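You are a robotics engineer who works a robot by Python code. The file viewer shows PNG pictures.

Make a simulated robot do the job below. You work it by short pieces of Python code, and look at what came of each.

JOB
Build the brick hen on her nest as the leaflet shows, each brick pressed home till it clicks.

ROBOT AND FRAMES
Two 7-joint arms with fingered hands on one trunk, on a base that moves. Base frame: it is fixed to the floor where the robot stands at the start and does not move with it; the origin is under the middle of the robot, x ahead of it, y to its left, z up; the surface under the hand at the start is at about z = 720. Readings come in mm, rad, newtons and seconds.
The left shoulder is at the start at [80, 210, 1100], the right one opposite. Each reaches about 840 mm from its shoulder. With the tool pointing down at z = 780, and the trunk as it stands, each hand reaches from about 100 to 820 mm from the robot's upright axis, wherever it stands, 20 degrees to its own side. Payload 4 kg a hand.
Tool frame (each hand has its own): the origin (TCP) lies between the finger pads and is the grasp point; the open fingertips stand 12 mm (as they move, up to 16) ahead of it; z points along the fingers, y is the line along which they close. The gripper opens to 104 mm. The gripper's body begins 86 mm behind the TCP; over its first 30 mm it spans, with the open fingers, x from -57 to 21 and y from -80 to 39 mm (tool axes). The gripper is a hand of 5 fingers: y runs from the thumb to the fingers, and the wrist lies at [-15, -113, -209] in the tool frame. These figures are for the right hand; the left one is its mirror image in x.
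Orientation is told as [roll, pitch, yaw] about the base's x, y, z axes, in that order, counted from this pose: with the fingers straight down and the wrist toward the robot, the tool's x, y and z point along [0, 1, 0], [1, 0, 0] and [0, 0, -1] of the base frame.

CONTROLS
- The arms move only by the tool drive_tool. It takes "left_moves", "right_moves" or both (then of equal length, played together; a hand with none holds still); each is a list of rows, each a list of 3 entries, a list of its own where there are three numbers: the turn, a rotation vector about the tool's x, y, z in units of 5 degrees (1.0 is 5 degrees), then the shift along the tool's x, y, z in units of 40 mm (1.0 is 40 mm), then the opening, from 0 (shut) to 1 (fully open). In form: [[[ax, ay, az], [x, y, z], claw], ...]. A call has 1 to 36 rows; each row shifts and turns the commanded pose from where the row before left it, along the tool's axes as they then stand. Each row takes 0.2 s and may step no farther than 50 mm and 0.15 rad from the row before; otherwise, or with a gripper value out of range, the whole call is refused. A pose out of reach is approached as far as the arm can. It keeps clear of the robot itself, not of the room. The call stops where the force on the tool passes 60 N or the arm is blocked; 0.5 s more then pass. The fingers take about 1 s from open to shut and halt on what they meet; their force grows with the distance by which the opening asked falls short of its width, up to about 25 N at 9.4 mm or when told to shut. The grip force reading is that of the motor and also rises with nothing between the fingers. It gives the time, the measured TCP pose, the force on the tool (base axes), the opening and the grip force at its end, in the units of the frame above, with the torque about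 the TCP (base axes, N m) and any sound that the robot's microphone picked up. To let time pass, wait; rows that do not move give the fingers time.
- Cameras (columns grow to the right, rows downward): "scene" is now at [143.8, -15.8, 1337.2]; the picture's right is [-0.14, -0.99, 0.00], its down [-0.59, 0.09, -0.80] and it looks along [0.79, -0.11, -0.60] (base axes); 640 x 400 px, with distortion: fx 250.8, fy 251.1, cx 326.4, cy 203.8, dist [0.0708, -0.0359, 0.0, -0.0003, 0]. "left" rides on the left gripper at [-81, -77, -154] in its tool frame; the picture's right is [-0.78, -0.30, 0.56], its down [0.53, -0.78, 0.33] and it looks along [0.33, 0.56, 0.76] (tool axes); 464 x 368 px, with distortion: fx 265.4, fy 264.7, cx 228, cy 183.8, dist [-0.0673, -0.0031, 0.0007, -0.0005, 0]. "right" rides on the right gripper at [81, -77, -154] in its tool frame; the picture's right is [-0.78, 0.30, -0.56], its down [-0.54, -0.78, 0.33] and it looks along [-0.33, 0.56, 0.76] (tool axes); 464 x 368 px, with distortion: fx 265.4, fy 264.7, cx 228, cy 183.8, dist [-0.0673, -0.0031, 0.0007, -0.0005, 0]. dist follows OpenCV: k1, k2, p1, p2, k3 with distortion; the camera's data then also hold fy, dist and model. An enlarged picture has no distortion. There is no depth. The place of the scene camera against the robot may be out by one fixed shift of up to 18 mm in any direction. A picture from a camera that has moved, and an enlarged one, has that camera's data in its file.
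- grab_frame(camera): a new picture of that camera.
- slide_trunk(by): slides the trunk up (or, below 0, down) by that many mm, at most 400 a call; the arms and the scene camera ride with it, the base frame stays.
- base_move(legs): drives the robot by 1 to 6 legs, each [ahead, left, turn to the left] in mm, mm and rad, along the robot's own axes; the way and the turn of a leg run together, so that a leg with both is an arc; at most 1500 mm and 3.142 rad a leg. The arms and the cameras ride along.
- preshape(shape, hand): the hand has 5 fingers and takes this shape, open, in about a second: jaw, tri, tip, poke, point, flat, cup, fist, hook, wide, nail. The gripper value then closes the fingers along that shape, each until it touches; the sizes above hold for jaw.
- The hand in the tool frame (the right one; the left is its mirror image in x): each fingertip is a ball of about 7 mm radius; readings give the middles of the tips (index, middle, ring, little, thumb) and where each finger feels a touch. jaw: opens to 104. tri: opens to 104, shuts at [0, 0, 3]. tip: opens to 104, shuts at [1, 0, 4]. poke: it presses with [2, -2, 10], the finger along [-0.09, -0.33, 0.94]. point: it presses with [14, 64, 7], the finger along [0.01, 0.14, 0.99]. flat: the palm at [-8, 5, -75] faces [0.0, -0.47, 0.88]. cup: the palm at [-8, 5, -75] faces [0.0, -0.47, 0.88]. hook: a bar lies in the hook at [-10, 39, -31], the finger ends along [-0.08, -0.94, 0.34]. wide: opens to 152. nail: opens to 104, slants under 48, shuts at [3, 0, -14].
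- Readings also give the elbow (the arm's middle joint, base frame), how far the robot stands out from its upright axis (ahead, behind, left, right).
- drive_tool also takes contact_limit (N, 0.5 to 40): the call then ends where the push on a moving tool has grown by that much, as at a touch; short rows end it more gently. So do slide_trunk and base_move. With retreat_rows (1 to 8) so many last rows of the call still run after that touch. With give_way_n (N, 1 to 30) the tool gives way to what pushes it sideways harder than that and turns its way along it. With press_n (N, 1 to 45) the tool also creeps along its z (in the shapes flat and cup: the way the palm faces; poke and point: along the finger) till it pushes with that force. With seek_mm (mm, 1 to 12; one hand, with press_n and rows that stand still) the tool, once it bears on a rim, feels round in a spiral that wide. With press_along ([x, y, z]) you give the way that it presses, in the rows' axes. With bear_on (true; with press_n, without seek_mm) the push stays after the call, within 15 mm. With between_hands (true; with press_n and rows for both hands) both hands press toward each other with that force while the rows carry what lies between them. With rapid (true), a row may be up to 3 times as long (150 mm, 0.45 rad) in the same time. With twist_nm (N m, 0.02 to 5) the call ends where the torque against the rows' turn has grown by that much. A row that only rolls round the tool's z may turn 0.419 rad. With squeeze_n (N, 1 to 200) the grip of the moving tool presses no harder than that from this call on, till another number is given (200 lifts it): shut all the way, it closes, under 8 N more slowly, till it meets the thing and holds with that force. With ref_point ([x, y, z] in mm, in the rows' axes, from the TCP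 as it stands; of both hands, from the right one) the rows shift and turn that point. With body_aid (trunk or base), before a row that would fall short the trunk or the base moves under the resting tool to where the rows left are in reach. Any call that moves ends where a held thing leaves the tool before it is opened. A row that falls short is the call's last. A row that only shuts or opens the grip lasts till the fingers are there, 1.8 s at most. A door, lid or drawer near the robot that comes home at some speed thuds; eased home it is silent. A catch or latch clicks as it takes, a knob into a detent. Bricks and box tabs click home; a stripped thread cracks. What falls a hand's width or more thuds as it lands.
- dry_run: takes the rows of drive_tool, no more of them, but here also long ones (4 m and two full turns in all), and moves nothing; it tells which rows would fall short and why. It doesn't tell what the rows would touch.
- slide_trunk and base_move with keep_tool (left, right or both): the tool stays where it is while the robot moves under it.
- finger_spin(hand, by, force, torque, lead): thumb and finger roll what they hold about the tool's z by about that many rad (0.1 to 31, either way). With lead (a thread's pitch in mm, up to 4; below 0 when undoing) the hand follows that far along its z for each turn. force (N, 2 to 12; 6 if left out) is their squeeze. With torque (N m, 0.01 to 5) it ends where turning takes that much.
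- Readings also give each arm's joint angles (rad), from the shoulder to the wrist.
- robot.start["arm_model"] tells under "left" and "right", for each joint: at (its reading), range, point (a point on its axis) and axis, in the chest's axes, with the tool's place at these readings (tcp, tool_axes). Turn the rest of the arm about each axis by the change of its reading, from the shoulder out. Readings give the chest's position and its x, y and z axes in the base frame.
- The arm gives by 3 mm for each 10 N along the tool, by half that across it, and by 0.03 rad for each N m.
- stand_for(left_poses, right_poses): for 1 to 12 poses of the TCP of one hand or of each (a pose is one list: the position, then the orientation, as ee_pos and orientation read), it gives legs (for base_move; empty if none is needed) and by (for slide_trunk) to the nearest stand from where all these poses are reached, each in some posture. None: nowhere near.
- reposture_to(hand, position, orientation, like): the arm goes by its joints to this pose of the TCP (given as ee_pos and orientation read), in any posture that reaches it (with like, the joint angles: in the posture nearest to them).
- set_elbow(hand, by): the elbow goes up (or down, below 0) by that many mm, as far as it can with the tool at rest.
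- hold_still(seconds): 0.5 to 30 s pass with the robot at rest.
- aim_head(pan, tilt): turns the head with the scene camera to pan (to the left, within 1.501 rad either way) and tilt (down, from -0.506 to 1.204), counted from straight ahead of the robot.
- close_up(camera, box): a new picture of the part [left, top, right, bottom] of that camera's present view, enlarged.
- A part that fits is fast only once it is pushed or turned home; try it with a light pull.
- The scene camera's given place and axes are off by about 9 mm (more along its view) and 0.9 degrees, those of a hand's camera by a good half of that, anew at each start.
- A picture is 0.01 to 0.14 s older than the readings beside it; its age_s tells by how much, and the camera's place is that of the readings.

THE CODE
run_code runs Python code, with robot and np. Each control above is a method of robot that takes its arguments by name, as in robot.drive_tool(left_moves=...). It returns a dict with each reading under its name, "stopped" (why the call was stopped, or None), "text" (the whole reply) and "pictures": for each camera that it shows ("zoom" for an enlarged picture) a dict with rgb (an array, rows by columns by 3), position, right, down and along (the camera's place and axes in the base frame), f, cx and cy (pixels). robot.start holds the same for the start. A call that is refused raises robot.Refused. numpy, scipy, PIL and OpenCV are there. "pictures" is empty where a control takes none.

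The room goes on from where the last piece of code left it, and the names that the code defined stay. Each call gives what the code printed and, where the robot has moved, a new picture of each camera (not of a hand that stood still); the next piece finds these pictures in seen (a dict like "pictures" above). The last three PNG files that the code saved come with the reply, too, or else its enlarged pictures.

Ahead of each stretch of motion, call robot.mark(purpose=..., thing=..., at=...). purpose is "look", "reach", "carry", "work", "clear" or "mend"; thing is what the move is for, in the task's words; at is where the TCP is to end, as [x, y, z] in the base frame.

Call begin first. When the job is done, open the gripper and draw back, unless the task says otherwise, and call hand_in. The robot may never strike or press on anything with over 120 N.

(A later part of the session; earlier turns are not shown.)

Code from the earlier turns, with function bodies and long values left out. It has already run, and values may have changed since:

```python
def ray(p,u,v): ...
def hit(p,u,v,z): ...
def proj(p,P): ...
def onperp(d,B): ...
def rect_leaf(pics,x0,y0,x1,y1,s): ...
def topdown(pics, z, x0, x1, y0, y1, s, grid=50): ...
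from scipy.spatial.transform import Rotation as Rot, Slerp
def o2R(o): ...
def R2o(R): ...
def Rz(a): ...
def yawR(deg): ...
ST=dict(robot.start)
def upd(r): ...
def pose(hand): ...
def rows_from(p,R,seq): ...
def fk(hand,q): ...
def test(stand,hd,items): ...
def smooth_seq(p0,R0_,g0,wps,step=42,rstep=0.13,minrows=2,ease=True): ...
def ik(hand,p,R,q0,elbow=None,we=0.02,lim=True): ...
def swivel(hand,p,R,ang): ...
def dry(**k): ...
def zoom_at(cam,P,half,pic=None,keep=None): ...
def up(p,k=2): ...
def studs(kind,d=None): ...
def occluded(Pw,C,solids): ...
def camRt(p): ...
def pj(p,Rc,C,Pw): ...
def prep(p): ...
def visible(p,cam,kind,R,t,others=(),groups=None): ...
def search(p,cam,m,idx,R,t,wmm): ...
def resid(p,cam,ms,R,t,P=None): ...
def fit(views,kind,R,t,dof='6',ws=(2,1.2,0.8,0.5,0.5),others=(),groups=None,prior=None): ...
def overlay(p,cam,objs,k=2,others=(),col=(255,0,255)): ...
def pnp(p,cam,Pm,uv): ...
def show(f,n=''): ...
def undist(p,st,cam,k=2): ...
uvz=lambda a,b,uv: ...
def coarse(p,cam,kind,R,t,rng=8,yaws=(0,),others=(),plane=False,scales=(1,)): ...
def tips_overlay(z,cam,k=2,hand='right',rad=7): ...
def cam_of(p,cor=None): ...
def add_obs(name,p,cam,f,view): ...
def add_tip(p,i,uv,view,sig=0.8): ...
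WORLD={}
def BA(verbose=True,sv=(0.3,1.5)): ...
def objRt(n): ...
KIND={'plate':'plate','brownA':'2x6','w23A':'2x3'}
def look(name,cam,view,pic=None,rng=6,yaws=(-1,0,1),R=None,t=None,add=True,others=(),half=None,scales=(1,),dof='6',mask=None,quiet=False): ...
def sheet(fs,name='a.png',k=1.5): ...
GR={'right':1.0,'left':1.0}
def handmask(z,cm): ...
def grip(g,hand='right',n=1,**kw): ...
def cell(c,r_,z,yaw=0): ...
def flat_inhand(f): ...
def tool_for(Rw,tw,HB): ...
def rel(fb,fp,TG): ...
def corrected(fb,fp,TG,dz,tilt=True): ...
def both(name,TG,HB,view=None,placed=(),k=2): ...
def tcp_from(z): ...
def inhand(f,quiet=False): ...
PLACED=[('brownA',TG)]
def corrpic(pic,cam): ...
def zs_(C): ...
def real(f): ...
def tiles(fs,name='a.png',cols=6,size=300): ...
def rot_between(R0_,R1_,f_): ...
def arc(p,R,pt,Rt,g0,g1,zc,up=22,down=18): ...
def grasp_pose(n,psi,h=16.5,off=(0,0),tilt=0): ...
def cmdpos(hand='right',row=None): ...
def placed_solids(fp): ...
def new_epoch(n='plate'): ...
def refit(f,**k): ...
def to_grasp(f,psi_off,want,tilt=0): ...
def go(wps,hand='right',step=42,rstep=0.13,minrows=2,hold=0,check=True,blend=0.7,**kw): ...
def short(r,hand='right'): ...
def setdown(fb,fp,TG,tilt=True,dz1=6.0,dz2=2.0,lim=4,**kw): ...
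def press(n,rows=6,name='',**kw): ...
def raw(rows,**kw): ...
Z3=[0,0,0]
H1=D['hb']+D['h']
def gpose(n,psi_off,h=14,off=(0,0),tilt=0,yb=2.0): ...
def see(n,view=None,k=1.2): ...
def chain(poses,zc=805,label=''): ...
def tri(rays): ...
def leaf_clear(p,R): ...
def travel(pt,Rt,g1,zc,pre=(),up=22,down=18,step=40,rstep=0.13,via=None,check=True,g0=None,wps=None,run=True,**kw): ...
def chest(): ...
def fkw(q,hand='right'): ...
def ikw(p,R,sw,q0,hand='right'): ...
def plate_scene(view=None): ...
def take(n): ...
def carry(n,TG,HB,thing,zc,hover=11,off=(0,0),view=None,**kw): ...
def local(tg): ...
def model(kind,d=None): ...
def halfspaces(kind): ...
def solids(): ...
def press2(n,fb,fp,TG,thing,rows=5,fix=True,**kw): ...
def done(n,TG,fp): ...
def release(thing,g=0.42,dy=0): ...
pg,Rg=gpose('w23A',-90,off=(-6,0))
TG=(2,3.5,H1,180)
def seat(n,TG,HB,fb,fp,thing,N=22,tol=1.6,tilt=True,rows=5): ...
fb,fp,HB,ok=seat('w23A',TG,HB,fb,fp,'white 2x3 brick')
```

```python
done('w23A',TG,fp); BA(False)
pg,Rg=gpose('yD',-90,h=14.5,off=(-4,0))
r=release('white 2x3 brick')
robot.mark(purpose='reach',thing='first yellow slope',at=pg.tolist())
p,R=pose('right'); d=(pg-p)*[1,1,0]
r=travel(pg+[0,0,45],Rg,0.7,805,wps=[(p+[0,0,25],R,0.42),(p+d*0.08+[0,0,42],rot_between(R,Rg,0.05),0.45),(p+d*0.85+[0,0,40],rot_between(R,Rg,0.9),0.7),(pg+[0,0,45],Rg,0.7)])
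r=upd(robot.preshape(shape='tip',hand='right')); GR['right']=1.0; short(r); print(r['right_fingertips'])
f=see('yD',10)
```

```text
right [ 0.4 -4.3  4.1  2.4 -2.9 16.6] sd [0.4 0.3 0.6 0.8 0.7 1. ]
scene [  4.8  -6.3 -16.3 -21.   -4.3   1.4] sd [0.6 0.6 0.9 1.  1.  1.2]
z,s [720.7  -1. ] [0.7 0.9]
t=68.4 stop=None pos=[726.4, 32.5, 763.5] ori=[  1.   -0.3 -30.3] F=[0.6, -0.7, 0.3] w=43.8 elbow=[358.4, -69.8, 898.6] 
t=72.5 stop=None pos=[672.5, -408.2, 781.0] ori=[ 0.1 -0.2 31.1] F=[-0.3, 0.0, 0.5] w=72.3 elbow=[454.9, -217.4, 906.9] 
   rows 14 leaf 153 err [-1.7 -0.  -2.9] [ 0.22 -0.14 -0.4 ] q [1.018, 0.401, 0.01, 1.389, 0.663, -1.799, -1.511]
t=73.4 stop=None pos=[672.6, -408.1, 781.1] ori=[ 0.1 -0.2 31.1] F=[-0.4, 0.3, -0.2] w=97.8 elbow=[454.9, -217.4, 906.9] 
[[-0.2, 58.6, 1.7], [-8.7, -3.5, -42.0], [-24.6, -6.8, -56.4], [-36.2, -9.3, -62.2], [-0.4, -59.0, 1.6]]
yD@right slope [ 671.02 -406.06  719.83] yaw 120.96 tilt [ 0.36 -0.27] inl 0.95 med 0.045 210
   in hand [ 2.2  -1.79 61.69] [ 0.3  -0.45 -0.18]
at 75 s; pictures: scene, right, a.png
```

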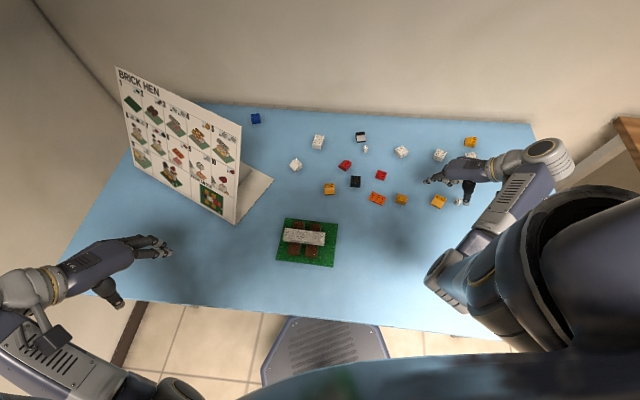

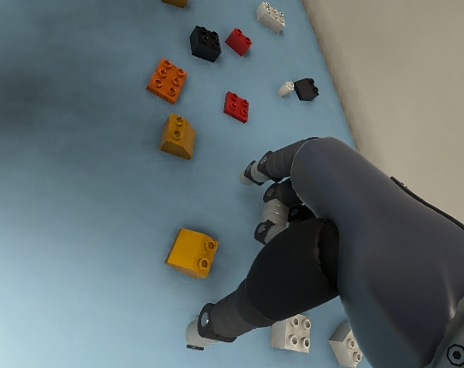

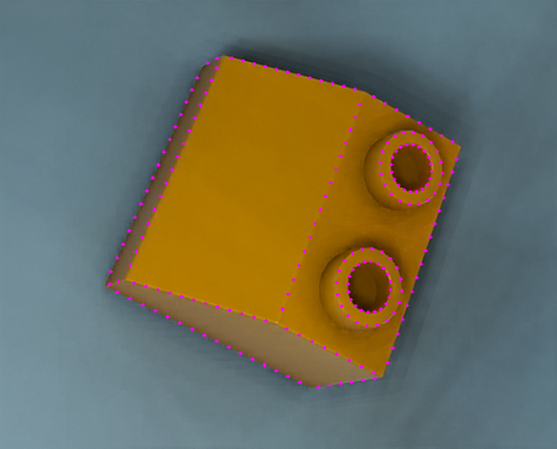

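```python
def set_from(n,f): WORLD[n]=np.array([*real(f)[:2],f['yaw']])
def descend(f,psi_off,want,g=0.47,tilt=0,n=5):
    pg,Rg=to_grasp(f,psi_off,want,tilt); pm,R=pose('right'); pc=cmdpos(); pz,_=tcp_from(f['z']); e0=(pm+pz)/2-pc; p0=pm-0.7*e0
    zs=np.array([0.15,0.42,0.7,0.92,1.0]) if n==5 else np.linspace(0,1,n+1)[1:]
    seq=[(np.r_[(p0+(pg-p0)*min(1,2*s+0.2))[:2],p0[2]+(pg[2]-p0[2])*s],rot_between(R,Rg,min(1,2*s+0.2)),g) for s in zs]
    r=upd(robot.drive_tool(right_moves=rows_from(p0,R,seq))); GR['right']=g; short(r); return r
fp=plate_scene(10); BA(False)
r=descend(f,-90,(4,-1.5,18))
f=see('yD')
```

```text
plate@scene build [705.54   2.96 721.09] yaw -120.27 tilt [0.25 0.02] inl 0.88 med 0.091 2992
right [ 0.4 -4.3  4.1  2.5 -2.8 16.4] sd [0.4 0.3 0.6 0.8 0.7 1. ]
scene [  5.   -5.7 -16.2 -20.2  -4.6   1.4] sd [0.6 0.6 0.9 0.9 1.  1.2]
z,s [720.7  -0.8] [0.7 0.9]
t=81.4 stop=None pos=[674.7, -408.7, 736.1] ori=[ 0.1 -0.2 31.1] F=[0.4, -1.0, -0.5] w=48.4 elbow=[454.0, -208.9, 905.5] 
yD@right slope [ 670.81 -406.98  719.16] yaw 120.96 tilt [ 0.26 -0.42] inl 0.98 med 0.066 210
   in hand [ 3.34 -3.15 16.23] [ 0.29 -0.47 -0.19]
at 81 s; pictures: scene, right, a.png
```

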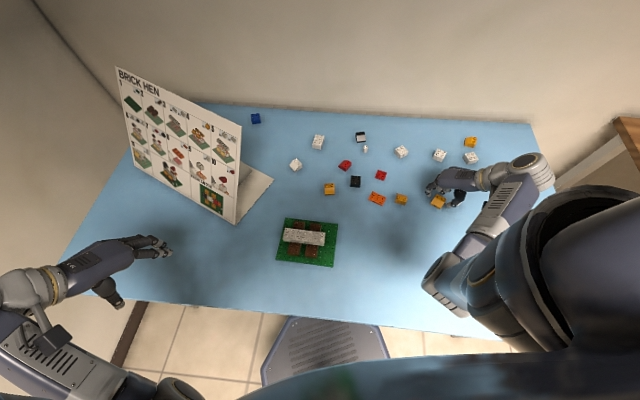

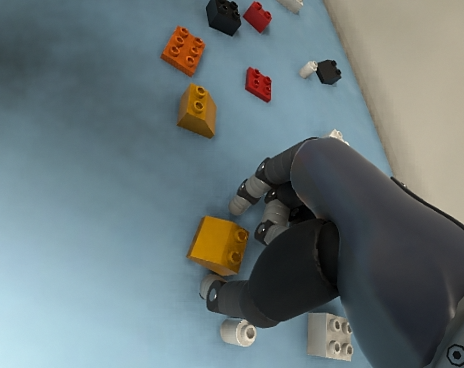

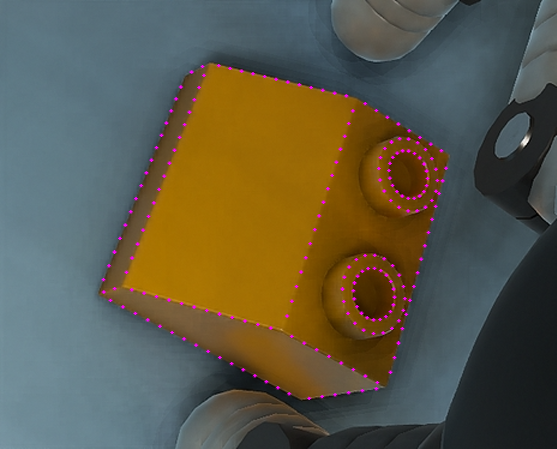

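```python
set_from('yD',f)
f,HB=take('yD'); print(ST['right_fingertips'])
TG=(5.5,5.5,H1,-90)
fb,fp,HB=carry('yD',TG,HB,'first yellow slope',812,off=(0,-5),view=11,up=30)
```

```text
t=83.1 stop=None pos=[674.3, -408.7, 736.2] ori=[ 0.1 -0.2 31.1] F=[-1.4, -0.2, -0.4] w=25.3 elbow=[454.0, -208.9, 905.5] {'right_touch': [[0.5, 15.8, 4.2], None, None, None, [-0.3, -14.7, 3.0]]}
yD@right slope [ 673.09 -405.61  719.99] yaw 122.44 tilt [ 0.63 -0.22] inl 0.93 med 0.072 181
   in hand [ 3.19 -0.15 15.54] [ 0.7  -0.51  1.31]
[[2.0, 19.9, 4.8], [-8.7, -4.8, -52.3], [-24.9, -7.1, -59.5], [-36.1, -8.6, -66.7], [0.7, -20.2, 1.8]]
   to [668.6   6.6 761.2] [-0.5 -0.7 58.4]
t=87.3 stop=None pos=[668.6, 3.7, 769.6] ori=[-0.2 -0.6 58.3] F=[0.6, 0.4, 0.1] w=24.7 elbow=[327.8, -92.5, 906.3] {'right_touch': [[1.1, 15.3, 3.8], None, None, None, [1.0, -15.8, 3.2]]}
   rows 16 leaf 202 err [-0.  -2.9 -2.6] [ 0.03  0.3  -0.11] q [0.449, -0.258, -0.557, 1.974, 0.426, -1.408, -1.042]
yD@right slope [664.72   5.38 753.82] yaw 148.91 tilt [ 0.3  -0.45] inl 0.95 med 0.046 178
   in hand [ 3.65 -0.42 15.56] [ 0.38 -0.78  0.46]
plate@right build [705.27   2.23 720.24] yaw -120.25 tilt [-0.02  0.01] inl 0.6 med 0.138 1389
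   brick - target (plate axes): [ 1.71 -4.6   8.6 ] [-0.52  0.23 -0.85]
at 87 s; pictures: scene, right, a.png
```

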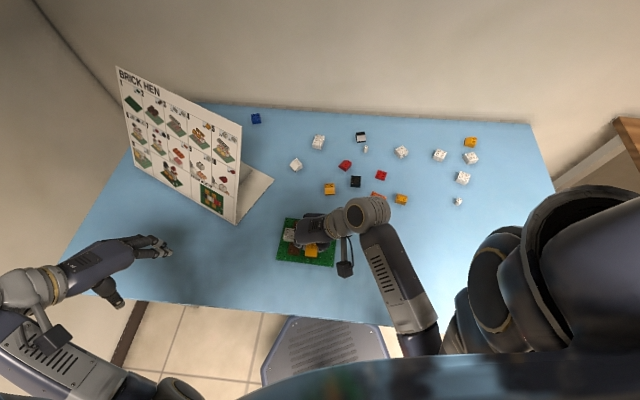

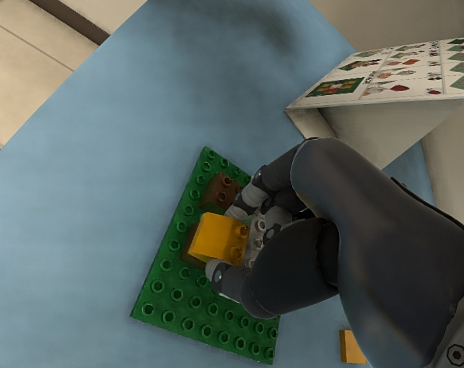

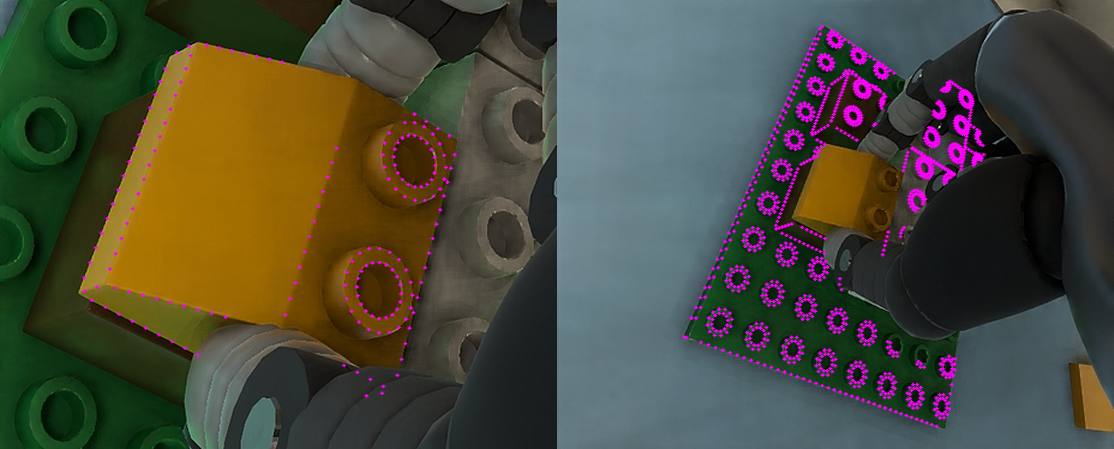

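```python
def rel(fb,fp,TG,quiet=False):
    t=fp['R'].T@(fb['t']-fp['t'])-np.array([(TG[0]-4.5)*16,(3.5-TG[1])*16,TG[2]]); e=Rot.from_matrix(fp['R'].T@fb['R']@Rz(np.radians(-TG[3]))).as_euler('xyz',degrees=True)
    key=(id(fb),id(fp))
    if getattr(rel,'last',None)!=key: print('   brick - target (plate axes):',t.round(2),e.round(2))
    rel.last=key; return t,e
fb,fp,HB,ok=seat('yD',TG,HB,fb,fp,'first yellow slope')
```

```text
t=88.8 stop=stopped in row 3 (right hand): the force on the tool changed by as much as was asked; the commanded pose now lies on the row's line, as far along as the tool got pos=[673.2, 2.1, 765.0] ori=[-1.1 -0.3 59.1] F=[1.0, 0.4, 1.2] w=24.6 elbow=[332.0, -94.1, 904.8] {'right_touch': [[0.9, 15.6, 4.2], None, None, None, [1.2, -15.5, 3.3]], 'stopped in row 3 (right hand)': "the force on the tool changed by as much as was asked; the commanded pose now lies on the row's line, as far along as the tool got"}
   e0 [ 0.3 -3.4 -1.1]
yD@right slope [669.96   3.8  750.37] yaw 149.47 tilt [ 0.23 -0.59] inl 0.94 med 0.063 181
   in hand [ 3.85 -0.38 15.46] [-0.07 -1.53  0.2 ]
plate@right build [705.41   2.59 721.63] yaw -120.21 tilt [0.13 0.04] inl 0.6 med 0.141 1452
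   brick - target (plate axes): [0.85 0.71 3.66] [-0.4   0.49 -0.32]
t=89.9 stop=None pos=[672.1, 2.3, 763.7] ori=[-1.4 -0.6 59.2] F=[-1.7, -4.2, 21.7] w=24.5 elbow=[330.9, -92.8, 904.0] {'right_touch': [[0.9, 14.8, 2.5], None, None, None, [0.9, -16.3, 2.9]]}
yD@right slope [669.75   5.38 749.68] yaw 149.45 tilt [ 0.   -0.74] inl 0.91 med 0.062 186
   in hand [ 3.89 -0.81 13.99] [ 0.03 -1.82  0.31]
plate@right build [705.22   4.18 720.99] yaw -120.29 tilt [ 0.04 -0.03] inl 0.61 med 0.137 1428
   brick - target (plate axes): [0.84 0.74 3.66] [-0.33  0.63 -0.27]
NO CLICK
at 90 s; pictures: scene, right, a.png
```

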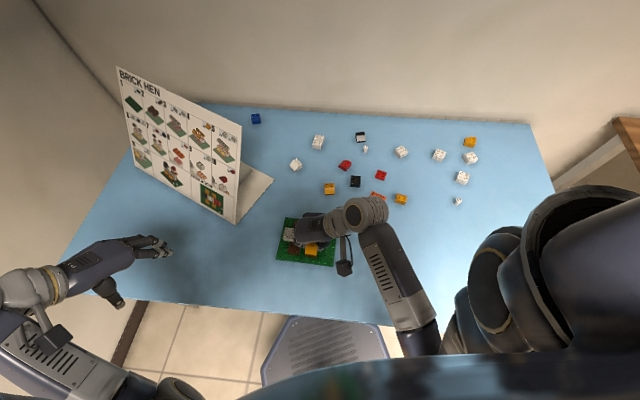

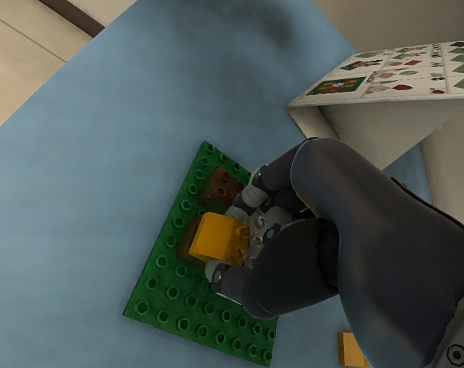

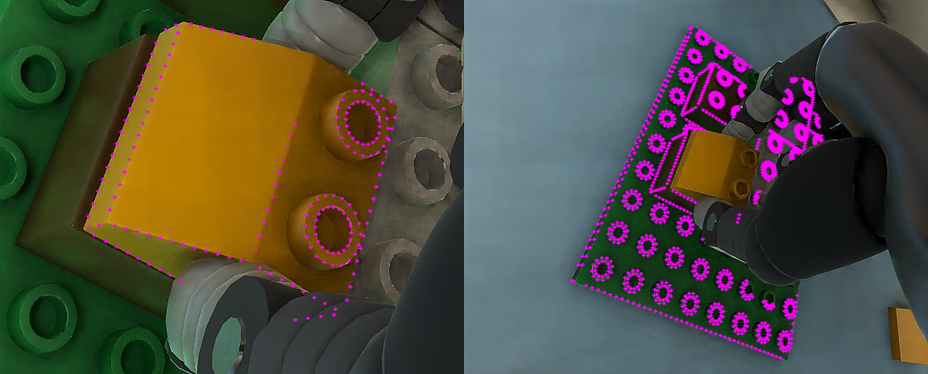

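```python
BIAS=np.array([0.0,0.25])
def bias(fp):
    # seen at seated bricks: about 0.27 mm along the tool's -x
    R=pose('right')[1]; return (fp['R'].T@(R@[-0.27,0,0]))[:2]
def nudge(fb,fp,TG,dz,gain=1.0,tilt=False,**kw):
    t,e=rel(fb,fp,TG); p,R=pose('right'); d=fp['R']@np.array([*(-(t[:2]-bias(fp))*gain),dz-t[2]])
    w=fp['R']@np.radians([-e[0]*tilt,-e[1]*tilt,-e[2]*(abs(e[2])>0.4)]); d=d+np.cross(w,p-real(fb))*0
    tb=R@inhand(fb,True)[1]; d=d-np.cross(w,tb)
    r=upd(robot.drive_tool(right_moves=[[(R.T@np.degrees(w)/5).tolist(),(R.T@d/40).tolist(),0.0]],**kw)); short(r); print('   nudge',(fp['R'].T@d).round(2)); return r
robot.mark(purpose='mend',thing='first yellow slope',at=pose('right')[0].tolist())
pm,R=pose('right'); pc=cmdpos(); print(pm-pc)
t,e=rel(fb,fp,TG); d=fp['R']@np.r_[-(t[:2]-bias(fp)),0]
r=raw([(Z3,R.T@[0,0,pm[2]-pc[2]+3.0],0)])
fb,fp,HB=both('yD',TG,HB,k=1.0)
```

```text
[-1.16379735 -1.30379847  9.91574058]
t=90.4 stop=None pos=[674.2, 3.8, 765.4] ori=[-0.9 -0.2 59.2] F=[0.3, 0.0, -0.1] w=24.6 elbow=[334.3, -95.0, 902.8] {'right_touch': [[1.7, 16.5, 4.6], None, None, None, [1.1, -15.7, 3.3]]}
yD@right slope [671.3    4.73 750.85] yaw 149.46 tilt [ 0.42 -0.11] inl 0.93 med 0.062 180
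   in hand [ 3.88 -0.62 15.48] [ 0.32 -1.36  0.2 ]
plate@right build [706.24   2.8  721.82] yaw -120.29 tilt [0.1 0. ] inl 0.6 med 0.138 1451
   brick - target (plate axes): [-0.02  0.81  3.97] [-0.34 -0.06 -0.25]
at 90 s; pictures: scene, a.png
```

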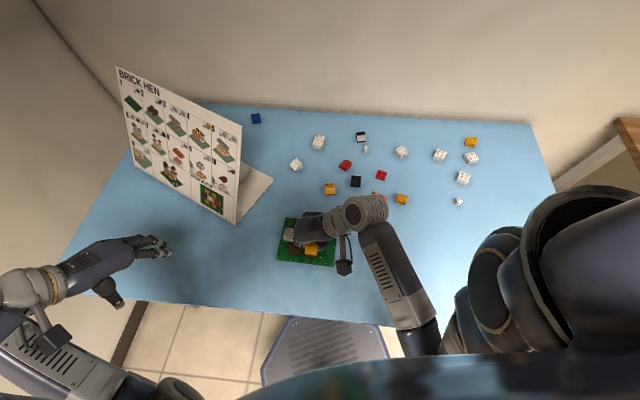

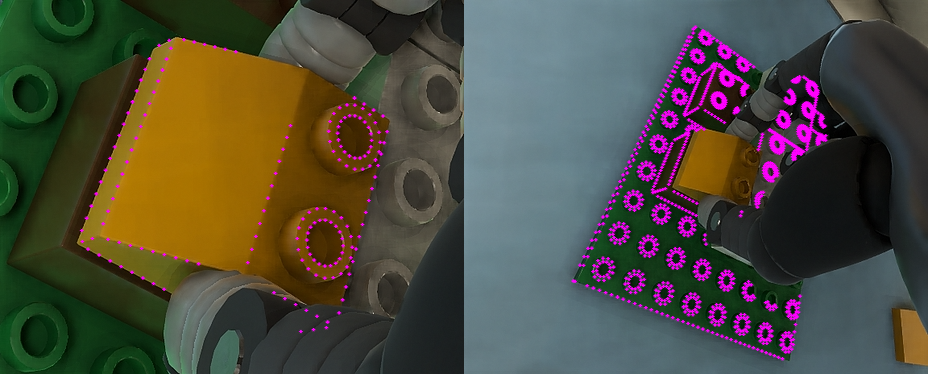

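```python
r=nudge(fb,fp,TG,4.4)
fb,fp,HB=both('yD',TG,HB,k=1.0); t,e=rel(fb,fp,TG)
if np.abs(t[:2]-bias(fp)).max()<0.55:
    r=press2(22,fb,fp,TG,'first yellow slope',fix=False)
    fb,fp,HB=both('yD',TG,HB,k=1.0)
```

```text
t=90.9 stop=None pos=[673.6, 1.4, 767.3] ori=[-0.9 -0.3 59.1] F=[-1.0, 1.1, 0.6] w=24.6 elbow=[331.4, -97.4, 904.2] {'right_touch': [[0.5, 15.7, 2.7], None, None, None, [0.8, -16.7, 3.0]]}
   nudge [ 0.02 -0.54  0.43]
yD@right slope [669.82   2.76 750.72] yaw 149.3 tilt [-0.13  0.04] inl 0.94 med 0.061 178
   in hand [ 3.76 -0.62 15.49] [ 0.28 -0.9   0.14]
plate@right build [705.68   1.84 720.34] yaw -120.32 tilt [ 0.19 -0.03] inl 0.6 med 0.145 1471
   brick - target (plate axes): [1.35 0.48 5.26] [ 0.3   0.11 -0.38]
at 91 s; pictures: scene, a.png
```

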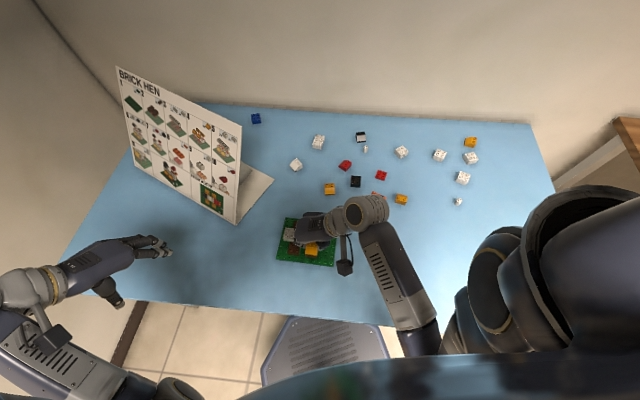

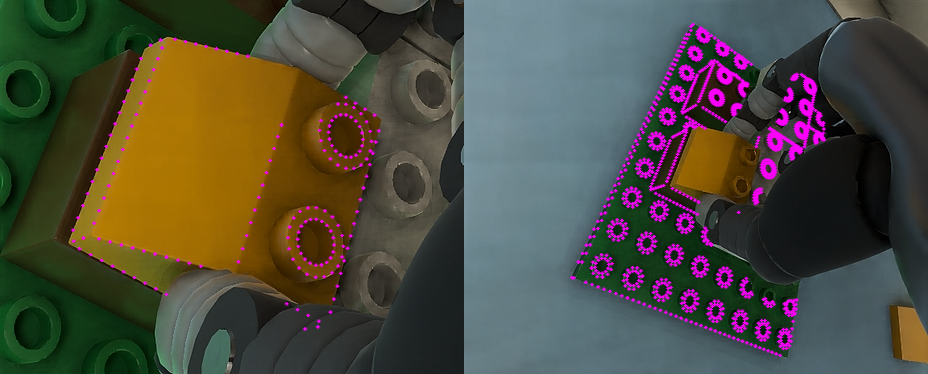

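```python
def land(fb,fp,TG,dz2=2.2,gain=1.0):
    t,e=rel(fb,fp,TG); p,R=pose('right'); d=fp['R']@np.array([*(-(t[:2]-bias(fp))*gain),min(0,5.2-t[2])]); dd=np.array([0,0,dz2-min(5.2,t[2])])
    w=fp['R']@np.radians([0,0,-e[2]*(abs(e[2])>0.5)]); d=d-np.cross(w,R@inhand(fb,True)[1])
    rows=[[(R.T@np.degrees(w)/5).tolist(),(R.T@d/40).tolist(),0.0],[Z3,(R.T@dd*0.4/40).tolist(),0.0],[Z3,(R.T@dd*0.6/40).tolist(),0.0]]
    r=upd(robot.drive_tool(right_moves=rows,contact_limit=4)); short(r); return r
def short(r,hand='right'):
    g=lambda k:r.get(hand+'_'+k)
    known=set(robot.start.keys()); ex_={k:v for k,v in r.items() if k not in known and 'mean force' not in k and 'joints allow' not in k and not k.startswith('stopped in')}
    st=r.get('stopped'); st=st and (st[:18]+' touch' if 'as much as was asked' in st else st)
    print(f"t={r['t']} stop={st} pos={g('ee_pos')} ori={np.degrees(g('orientation')).round(1)} F={g('ft_force')} w={g('width')} elbow={g('elbow')}",ex_ or '')
print(pose('right')[0]-cmdpos(),tcp_from(fb['z'])[0]-cmdpos())
r=land(fb,fp,TG)
fb,fp,HB=both('yD',TG,HB,k=1.0); t,e=rel(fb,fp,TG)
if np.abs(t[:2]-bias(fp)).max()<0.6:
    r=press2(22,fb,fp,TG,'first yellow slope',fix=False)
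    fb,fp,HB=both('yD',TG,HB,k=1.0)
```

```text
[ 0.98472248 -2.57714809  0.18663428] [ 0.38924347 -2.56338664 -0.71162705]
t=91.8 stop=None pos=[672.9, 3.8, 765.8] ori=[-0.9 -0.3 59.2] F=[-0.5, -0.3, 1.7] w=24.6 elbow=[331.4, -97.4, 904.2] {'right_touch': [[1.5, 15.5, 3.7], None, None, None, [1.4, -16.6, 3.2]]}
yD@right slope [670.2    5.37 750.08] yaw 149.44 tilt [-0.15 -0.11] inl 0.95 med 0.062 182
   in hand [ 3.73 -0.57 15.52] [ 0.16 -1.    0.22]
plate@right build [706.32   2.55 721.39] yaw -120.3 tilt [-0.01 -0.  ] inl 0.59 med 0.142 1422
   brick - target (plate axes): [-0.21 -0.61  3.69] [ 0.07  0.16 -0.26]
at 92 s; pictures: scene, a.png
```

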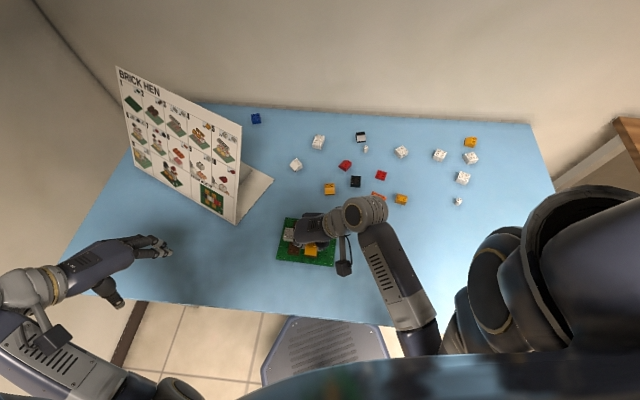

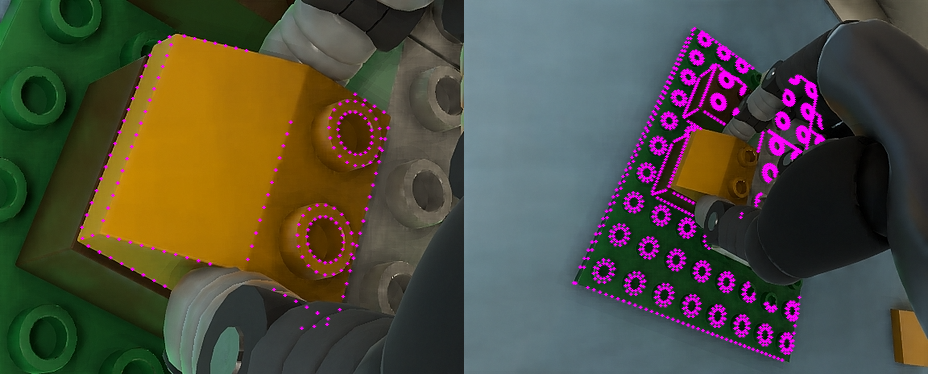

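```python
r=press2(22,fb,fp,TG,'first yellow slope',fix=False,rows=3,seek_mm=1.5); print([l for l in r['text'].split('\n') if not l.startswith(('left','right','chest','trunk','robot','stands','head'))])
fb,fp,HB=both('yD',TG,HB,k=1.0)
```

```text
t=95.1 stop=stopped in row 3 (right hand): it sank and bears again, or is held from two sides; the commanded pose is now the measured one pos=[673.4, 2.8, 760.7] ori=[-0.6 -0.4 58.9] F=[-1.1, 0.3, 4.3] w=24.4 elbow=[331.4, -97.4, 904.2] {'right_touch': [[0.4, 16.3, 4.2], None, None, None, [0.4, -15.8, 3.1]], 'the right tool went since the first touch': [0.8, -0.5, -3.9], 'heard': 'click'}
['t: 95.1', 'the right tool went since the first touch: [0.8, -0.5, -3.9]', 'heard: click', 'stopped in row 3 (right hand): it sank and bears again, or is held from two sides; the commanded pose is now the measured one']
yD@right slope [670.98   4.24 745.31] yaw 150.01 tilt [ 0.33 -0.51] inl 0.93 med 0.057 181
   in hand [ 3.6  -0.49 15.01] [ 0.34 -1.15  1.03]
plate@right build [706.     1.96 720.71] yaw -120.22 tilt [ 0.03 -0.12] inl 0.6 med 0.144 1366
   brick - target (plate axes): [-0.39  0.56 -0.42] [-0.46  0.18  0.23]
at 95 s; pictures: scene, right, a.png
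```

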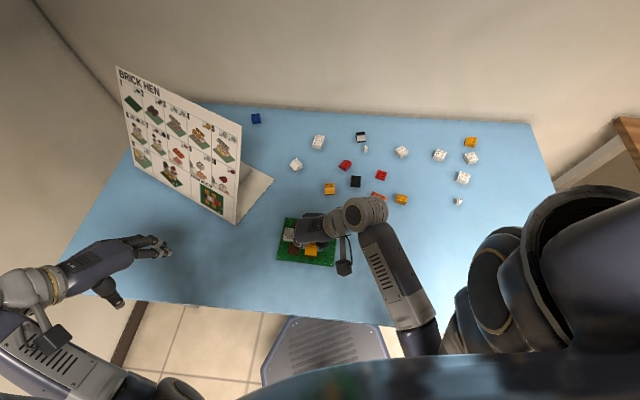

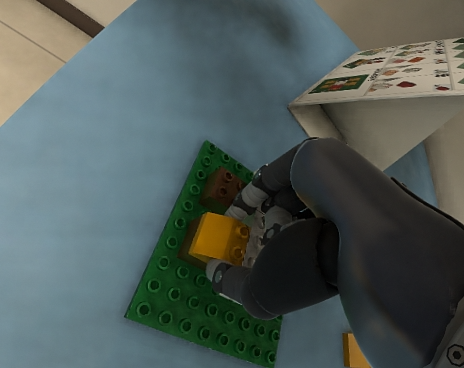

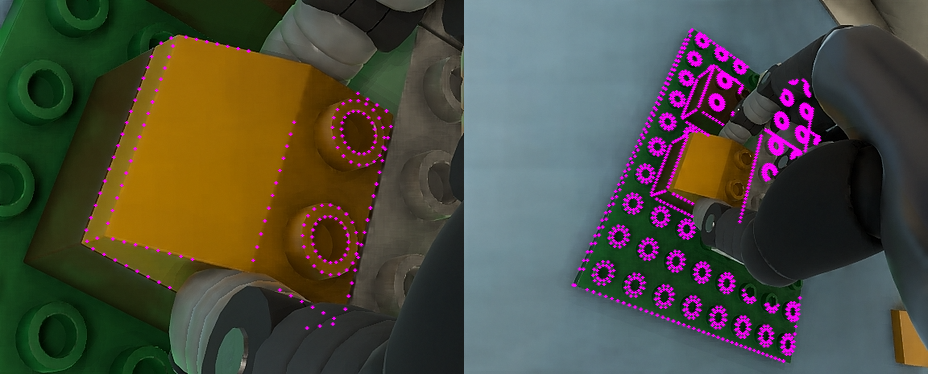

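```python
def bias(fp,kind=None):
    R=pose('right')[1]; b=[-0.55,0.38,0] if (kind or CUR['kind'])=='slope' else [-0.27,0.05,0]
    return (fp['R'].T@(R@b))[:2]
CUR={'kind':'slope'}
def release(thing,g=0.42,dy=0):
    pm,R=pose('right'); pc=cmdpos(); up_=pm[2]-pc[2]
    robot.mark(purpose='clear',thing=thing,at=(pm+[0,0,2]).tolist())
    rows=[(Z3,R.T@[0,0,up_+0.5],0.0)] if up_>3 else []
    return raw(rows+[(Z3,[0,dy,0],g)])
done('yD',TG,fp)
pg,Rg=gpose('yA',-90,h=15,off=(-3.5,0),yb=1.0)
r=release('first yellow slope')
robot.mark(purpose='reach',thing='second yellow slope',at=pg.tolist())
r=travel(pg,Rg,0.47,805,up=28,down=28)
f=see('yA',12)
```

```text
t=97.5 stop=None pos=[673.8, 2.2, 761.1] ori=[-0.6 -0.5 59.1] F=[0.0, 0.5, 0.3] w=44.9 elbow=[331.1, -92.4, 903.5] 
t=99.9 stop=None pos=[838.8, -121.0, 739.5] ori=[ 0.1 -0.1 71.8] F=[-0.3, 0.2, 0.2] w=48.1 elbow=[520.2, -202.6, 920.2] 
   rows 10 leaf 173 err [-0.6 -2.7  0.1] [ 0.09  0.09 -0.31] q [0.435, 0.501, -0.461, 1.152, 0.848, -1.477, -1.386]
yA@right slope [ 839.97 -121.4   719.69] yaw 161.82 tilt [ 0.47 -0.23] inl 0.95 med 0.055 210
   in hand [-1.13  0.06 19.32] [-0.07 -0.47 -0.08]
at 100 s; pictures: scene, right, a.png
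```

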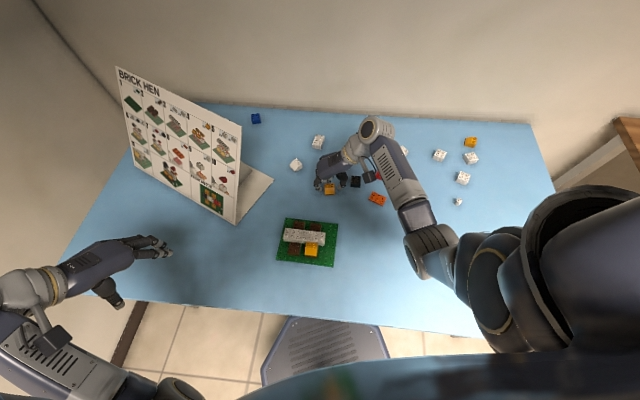

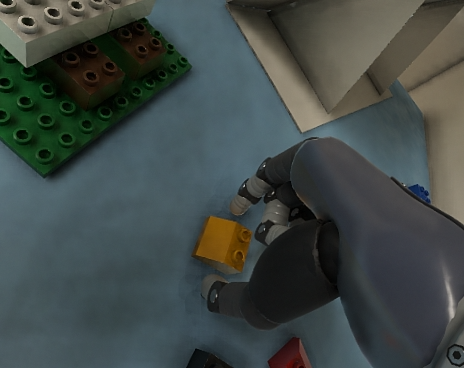

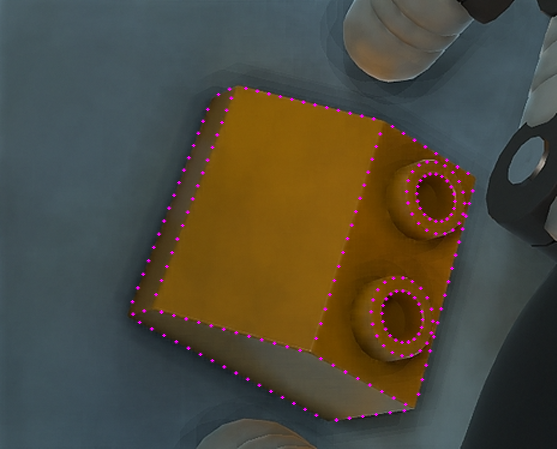

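```python
def adjust(f,want,g=None,yaw=0):
    tb=inhand(f,True)[1]; d=tb-np.array(want,float)
    return raw([([0,0,yaw/5],d,GR['right'] if g is None else g)])
set_from('yA',f)
r=adjust(f,(4,0,18.5),g=0.42)
f,HB=take('yA')
TG=(2.5,5.5,H1,-90)
fb,fp,HB=carry('yA',TG,HB,'second yellow slope',815,off=(-1.5,-5),view=13,up=30,hover=13)
```

```text
t=100.6 stop=None pos=[845.1, -120.9, 739.2] ori=[ 0.1 -0.1 71.8] F=[0.0, 0.1, 0.3] w=43.7 elbow=[518.5, -205.1, 921.0] 
t=102.1 stop=None pos=[844.9, -120.9, 739.3] ori=[ 0.1 -0.1 71.8] F=[-0.3, -0.6, -0.9] w=25.7 elbow=[518.5, -205.1, 921.0] {'right_touch': [[0.9, 16.2, 4.1], None, None, None, [-1.4, -15.0, 1.7]]}
yA@right slope [ 840.   -119.62  720.  ] yaw 167.94 tilt [-0.13  0.9 ] inl 0.91 med 0.051 171
   in hand [ 3.7  -0.41 18.48] [0.9  0.34 6.04]
   to [694.   47.3 764.1] [ 0.4 -0.9 53.7]
t=104.8 stop=None pos=[694.8, 45.2, 777.0] ori=[ 0.4 -0.6 54.1] F=[0.9, 0.6, 0.9] w=25.9 elbow=[357.6, -121.9, 896.7] {'right_touch': [[0.9, 16.3, 3.8], None, None, None, [1.2, -14.8, 2.4]]}
   rows 11 leaf 149 err [ 0.8 -2.1 -0.1] [-0.25  0.14  0.41] q [0.291, -0.122, -0.634, 1.911, 0.358, -1.312, -0.719]
yA@right slope [689.23  48.77 759.16] yaw 144.21 tilt [ 0.98 -1.34] inl 0.96 med 0.066 174
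   in hand [ 5.9   0.08 18.51] [ 0.07 -1.2   0.11]
plate@right build [705.45   2.84 721.69] yaw -120.15 tilt [0.21 0.03] inl 0.63 med 0.164 1289
   brick - target (plate axes): [ 0.52 -5.2  12.43] [-1.42  0.66 -5.65]
at 105 s; pictures: scene, right, a.png
```

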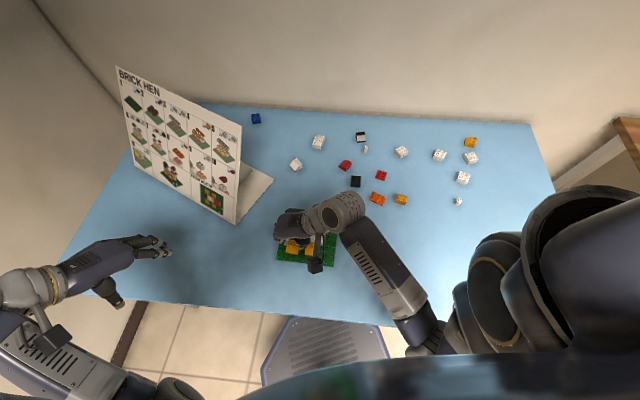

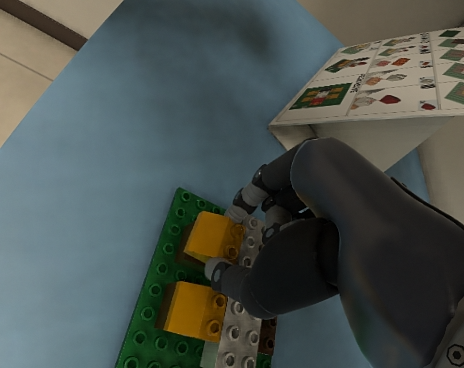

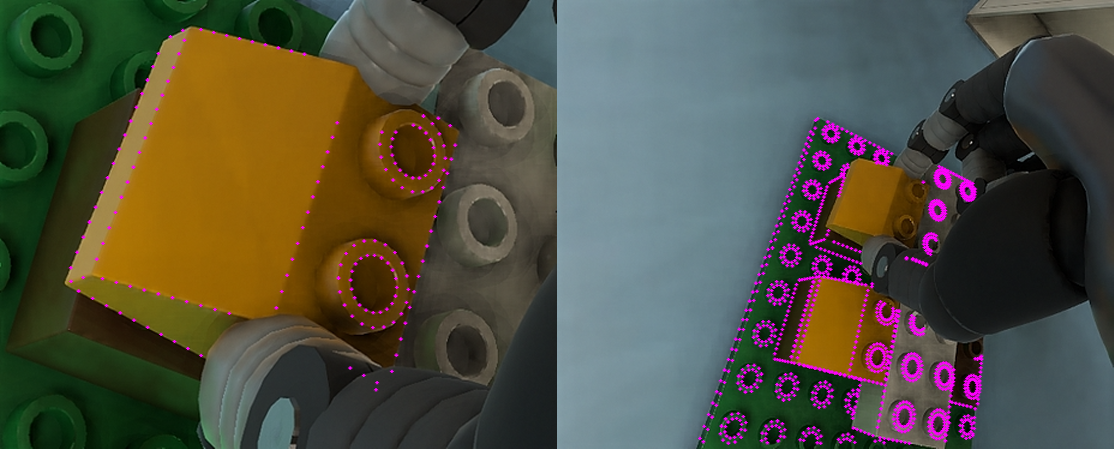

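```python
def setdown(fb,fp,TG,tilt=True,dz1=6.0,dz2=2.0,lim=4,aim=(0,0),**kw):
    p1,R1=corrected(fb,fp,TG,dz1,tilt); p2,R2=corrected(fb,fp,TG,dz2,tilt)
    b=fp['R']@np.r_[bias(fp,fb['kind'])+np.array(aim),0]; p1=p1+b; p2=p2+b
    pm,R=pose('right'); pc=cmdpos(); pz,_=tcp_from(fb['z']); e0=(pm+pz)/2-pc; p0=pm-0.35*e0
    seq=[(p1,R1,0),((p1*0.6+p2*0.4),R1,0),(p2,R2,0)]
    if Rot.from_matrix(R.T@R1).magnitude()>0.06: seq=[(p0+(p1-p0)*0.3,rot_between(R,R1,0.6),0)]+seq
    r=upd(robot.drive_tool(right_moves=rows_from(p0,R,seq),contact_limit=lim,**kw)); short(r); print('   e0',e0.round(1)); return r
def seat(n,TG,HB,fb,fp,thing,N=24,tol=2.2,tilt=True,seek=2.0,aim=(0,0),down=True):
    WORLD['plate']=np.array([*real(fp)[:2],fp['yaw']]); CUR['kind']=KIND[n]
    if down:
        r=setdown(fb,fp,TG,tilt=tilt,aim=aim)
        fb,fp,HB=both(n,TG,HB,k=1.0)
    t,e=rel(fb,fp,TG); off=np.linalg.norm(t[:2]-bias(fp))
    if off>tol or t[2]>6.2 or (abs(e[2])>3 and KIND[n]!='egg') or max(abs(e[:2]))>3: print('NOT PRESSED'); return fb,fp,HB,False
    r=press2(N,fb,fp,TG,thing,rows=3,fix=False,seek_mm=max(seek,off+0.8))
    fb,fp,HB=both(n,TG,HB,k=1.0); t,e=rel(fb,fp,TG)
    ok=r.get('heard')=='click' and abs(t[2])<1.0; print('OK' if ok else 'NO CLICK'); return fb,fp,HB,ok
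fb,fp,HB,ok=seat('yA',TG,HB,fb,fp,'second yellow slope',aim=(0,-0.2))
```

```text
t=106.1 stop=None pos=[700.3, 42.6, 767.9] ori=[-0.8 -0.1 59.5] F=[-0.4, 0.2, -0.3] w=25.9 elbow=[370.3, -125.8, 890.9] {'right_touch': [[1.0, 15.8, 4.0], None, None, None, [0.6, -14.6, 3.2]]}
   e0 [ 1.5 -0.8  0.1]
yA@right slope [694.81  46.37 749.16] yaw 149.76 tilt [ 0.5  -0.25] inl 0.96 med 0.056 170
   in hand [ 5.94 -0.02 18.39] [ 0.12 -1.35  0.27]
plate@right build [705.62   2.54 720.86] yaw -120.19 tilt [ 0.34 -0.03] inl 0.64 med 0.161 1315
   brick - target (plate axes): [-0.37  0.46  3.21] [-0.25  0.11 -0.05]
t=123.0 stop=None pos=[699.4, 41.5, 764.6] ori=[-0.8 -0.2 59.3] F=[0.2, 0.3, 1.6] w=26.2 elbow=[368.6, -125.9, 893.7] {'right_touch': [[1.0, 15.9, 2.7], None, None, None, [0.6, -15.3, 2.6]], 'the right tool went since the first touch': [0.0, -1.5, -0.8]}
yA@right slope [695.26  44.56 747.61] yaw 150.09 tilt [ 1.75 -1.37] inl 0.97 med 0.059 178
   in hand [ 6.03 -0.07 17.59] [-0.11 -2.98  0.62]
plate@right build [706.23   0.76 720.68] yaw -120.03 tilt [ 0.27 -0.08] inl 0.63 med 0.169 1276
   brick - target (plate axes): [-0.4   0.46  1.81] [-1.93  0.38  0.12]
NO CLICK
at 123 s; pictures: scene, right, a.png
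```

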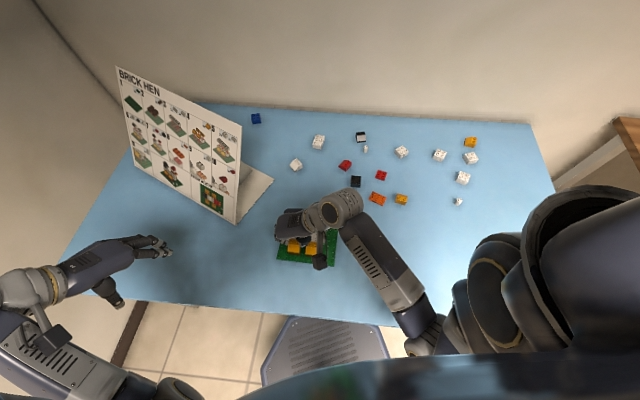

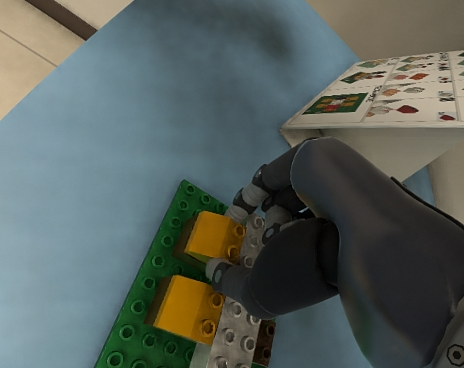

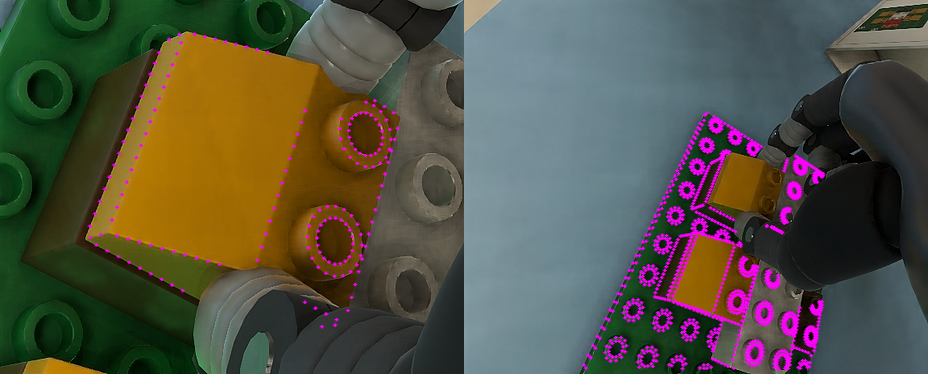

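```python
r=press2(24,fb,fp,TG,'second yellow slope',fix=False,rows=5)
fb,fp,HB=both('yA',TG,HB,k=1.0)
```

```text
t=124.2 stop=None pos=[700.6, 42.8, 761.5] ori=[-1.  -0.6 59.4] F=[-2.8, -1.6, 22.9] w=27.2 elbow=[365.0, -127.3, 895.2] {'right_touch': [[0.6, 16.2, 3.1], None, None, None, [0.7, -15.8, 2.0]], 'heard': 'click'}
yA@right slope [694.52  45.61 745.64] yaw 150.24 tilt [ 0.26 -0.33] inl 0.97 med 0.053 170
   in hand [ 5.76 -0.69 16.09] [ 0.44 -1.48  0.79]
plate@right build [705.38   1.73 721.32] yaw -120.0 tilt [0.3  0.04] inl 0.6 med 0.178 1244
   brick - target (plate axes): [-0.49  0.54 -0.71] [-0.15  0.34  0.24]
at 124 s; pictures: scene, right, a.png
```

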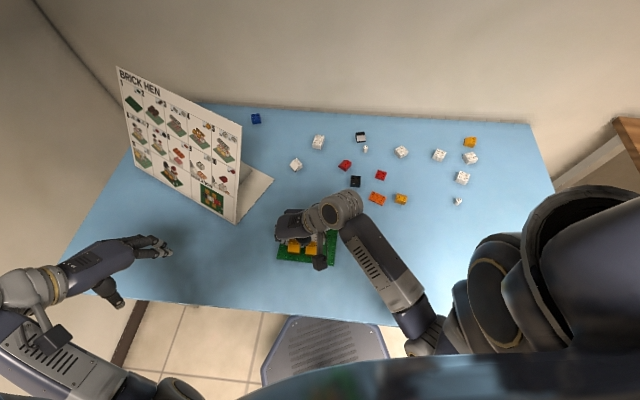

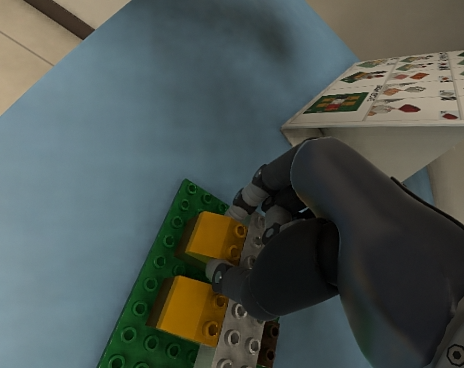

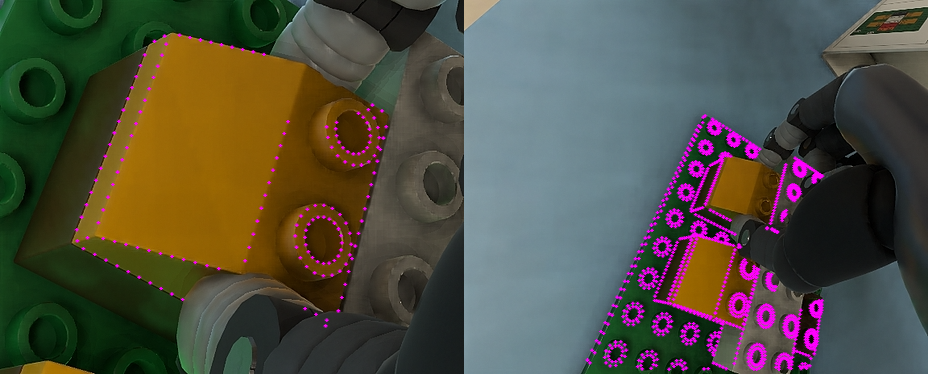

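```python
done('yA',TG,fp); BA(False)
pg,Rg=gpose('yB',90,h=14,off=(-5,0),yb=0.0)
r=release('second yellow slope',g=0.35,dy=0.8)
robot.mark(purpose='reach',thing='third yellow slope',at=pg.tolist())
r=travel(pg,Rg,0.44,805,up=28,down=28)
f=see('yB',14)
```

```text
right [ 0.3 -4.2  4.3  2.7 -2.4 16.1] sd [0.3 0.3 0.6 0.8 0.7 0.9]
scene [  5.3  -5.6 -16.  -20.1  -4.7   1.1] sd [0.5 0.6 0.9 0.9 1.  1.1]
z,s [720.5  -0.8] [0.6 0.9]
t=125.5 stop=None pos=[701.5, 43.4, 763.3] ori=[-1.   0.  59.5] F=[0.6, 1.4, 2.2] w=36.1 elbow=[370.3, -125.5, 893.1] {'right_touch': [None, None, None, None, [-0.1, -28.3, 0.8]]}
t=129.2 stop=None pos=[722.3, -304.2, 737.0] ori=[-0.2  0.1 48.4] F=[0.3, 0.0, 0.4] w=44.2 elbow=[452.5, -183.2, 895.6] 
   rows 13 leaf 157 err [ 2.3  2.7 -1.2] [-0.2  -0.13  0.24] q [0.777, 0.288, -0.056, 1.384, 0.667, -1.702, -1.585]
yB@right slope [ 723.33 -311.37  720.14] yaw -41.95 tilt [-0.42  0.18] inl 0.88 med 0.066 207
   in hand [-5.25 -5.01 16.26] [ 3.0000e-02 -3.7000e-01  1.7969e+02]
at 129 s; pictures: scene, right, a.png
```

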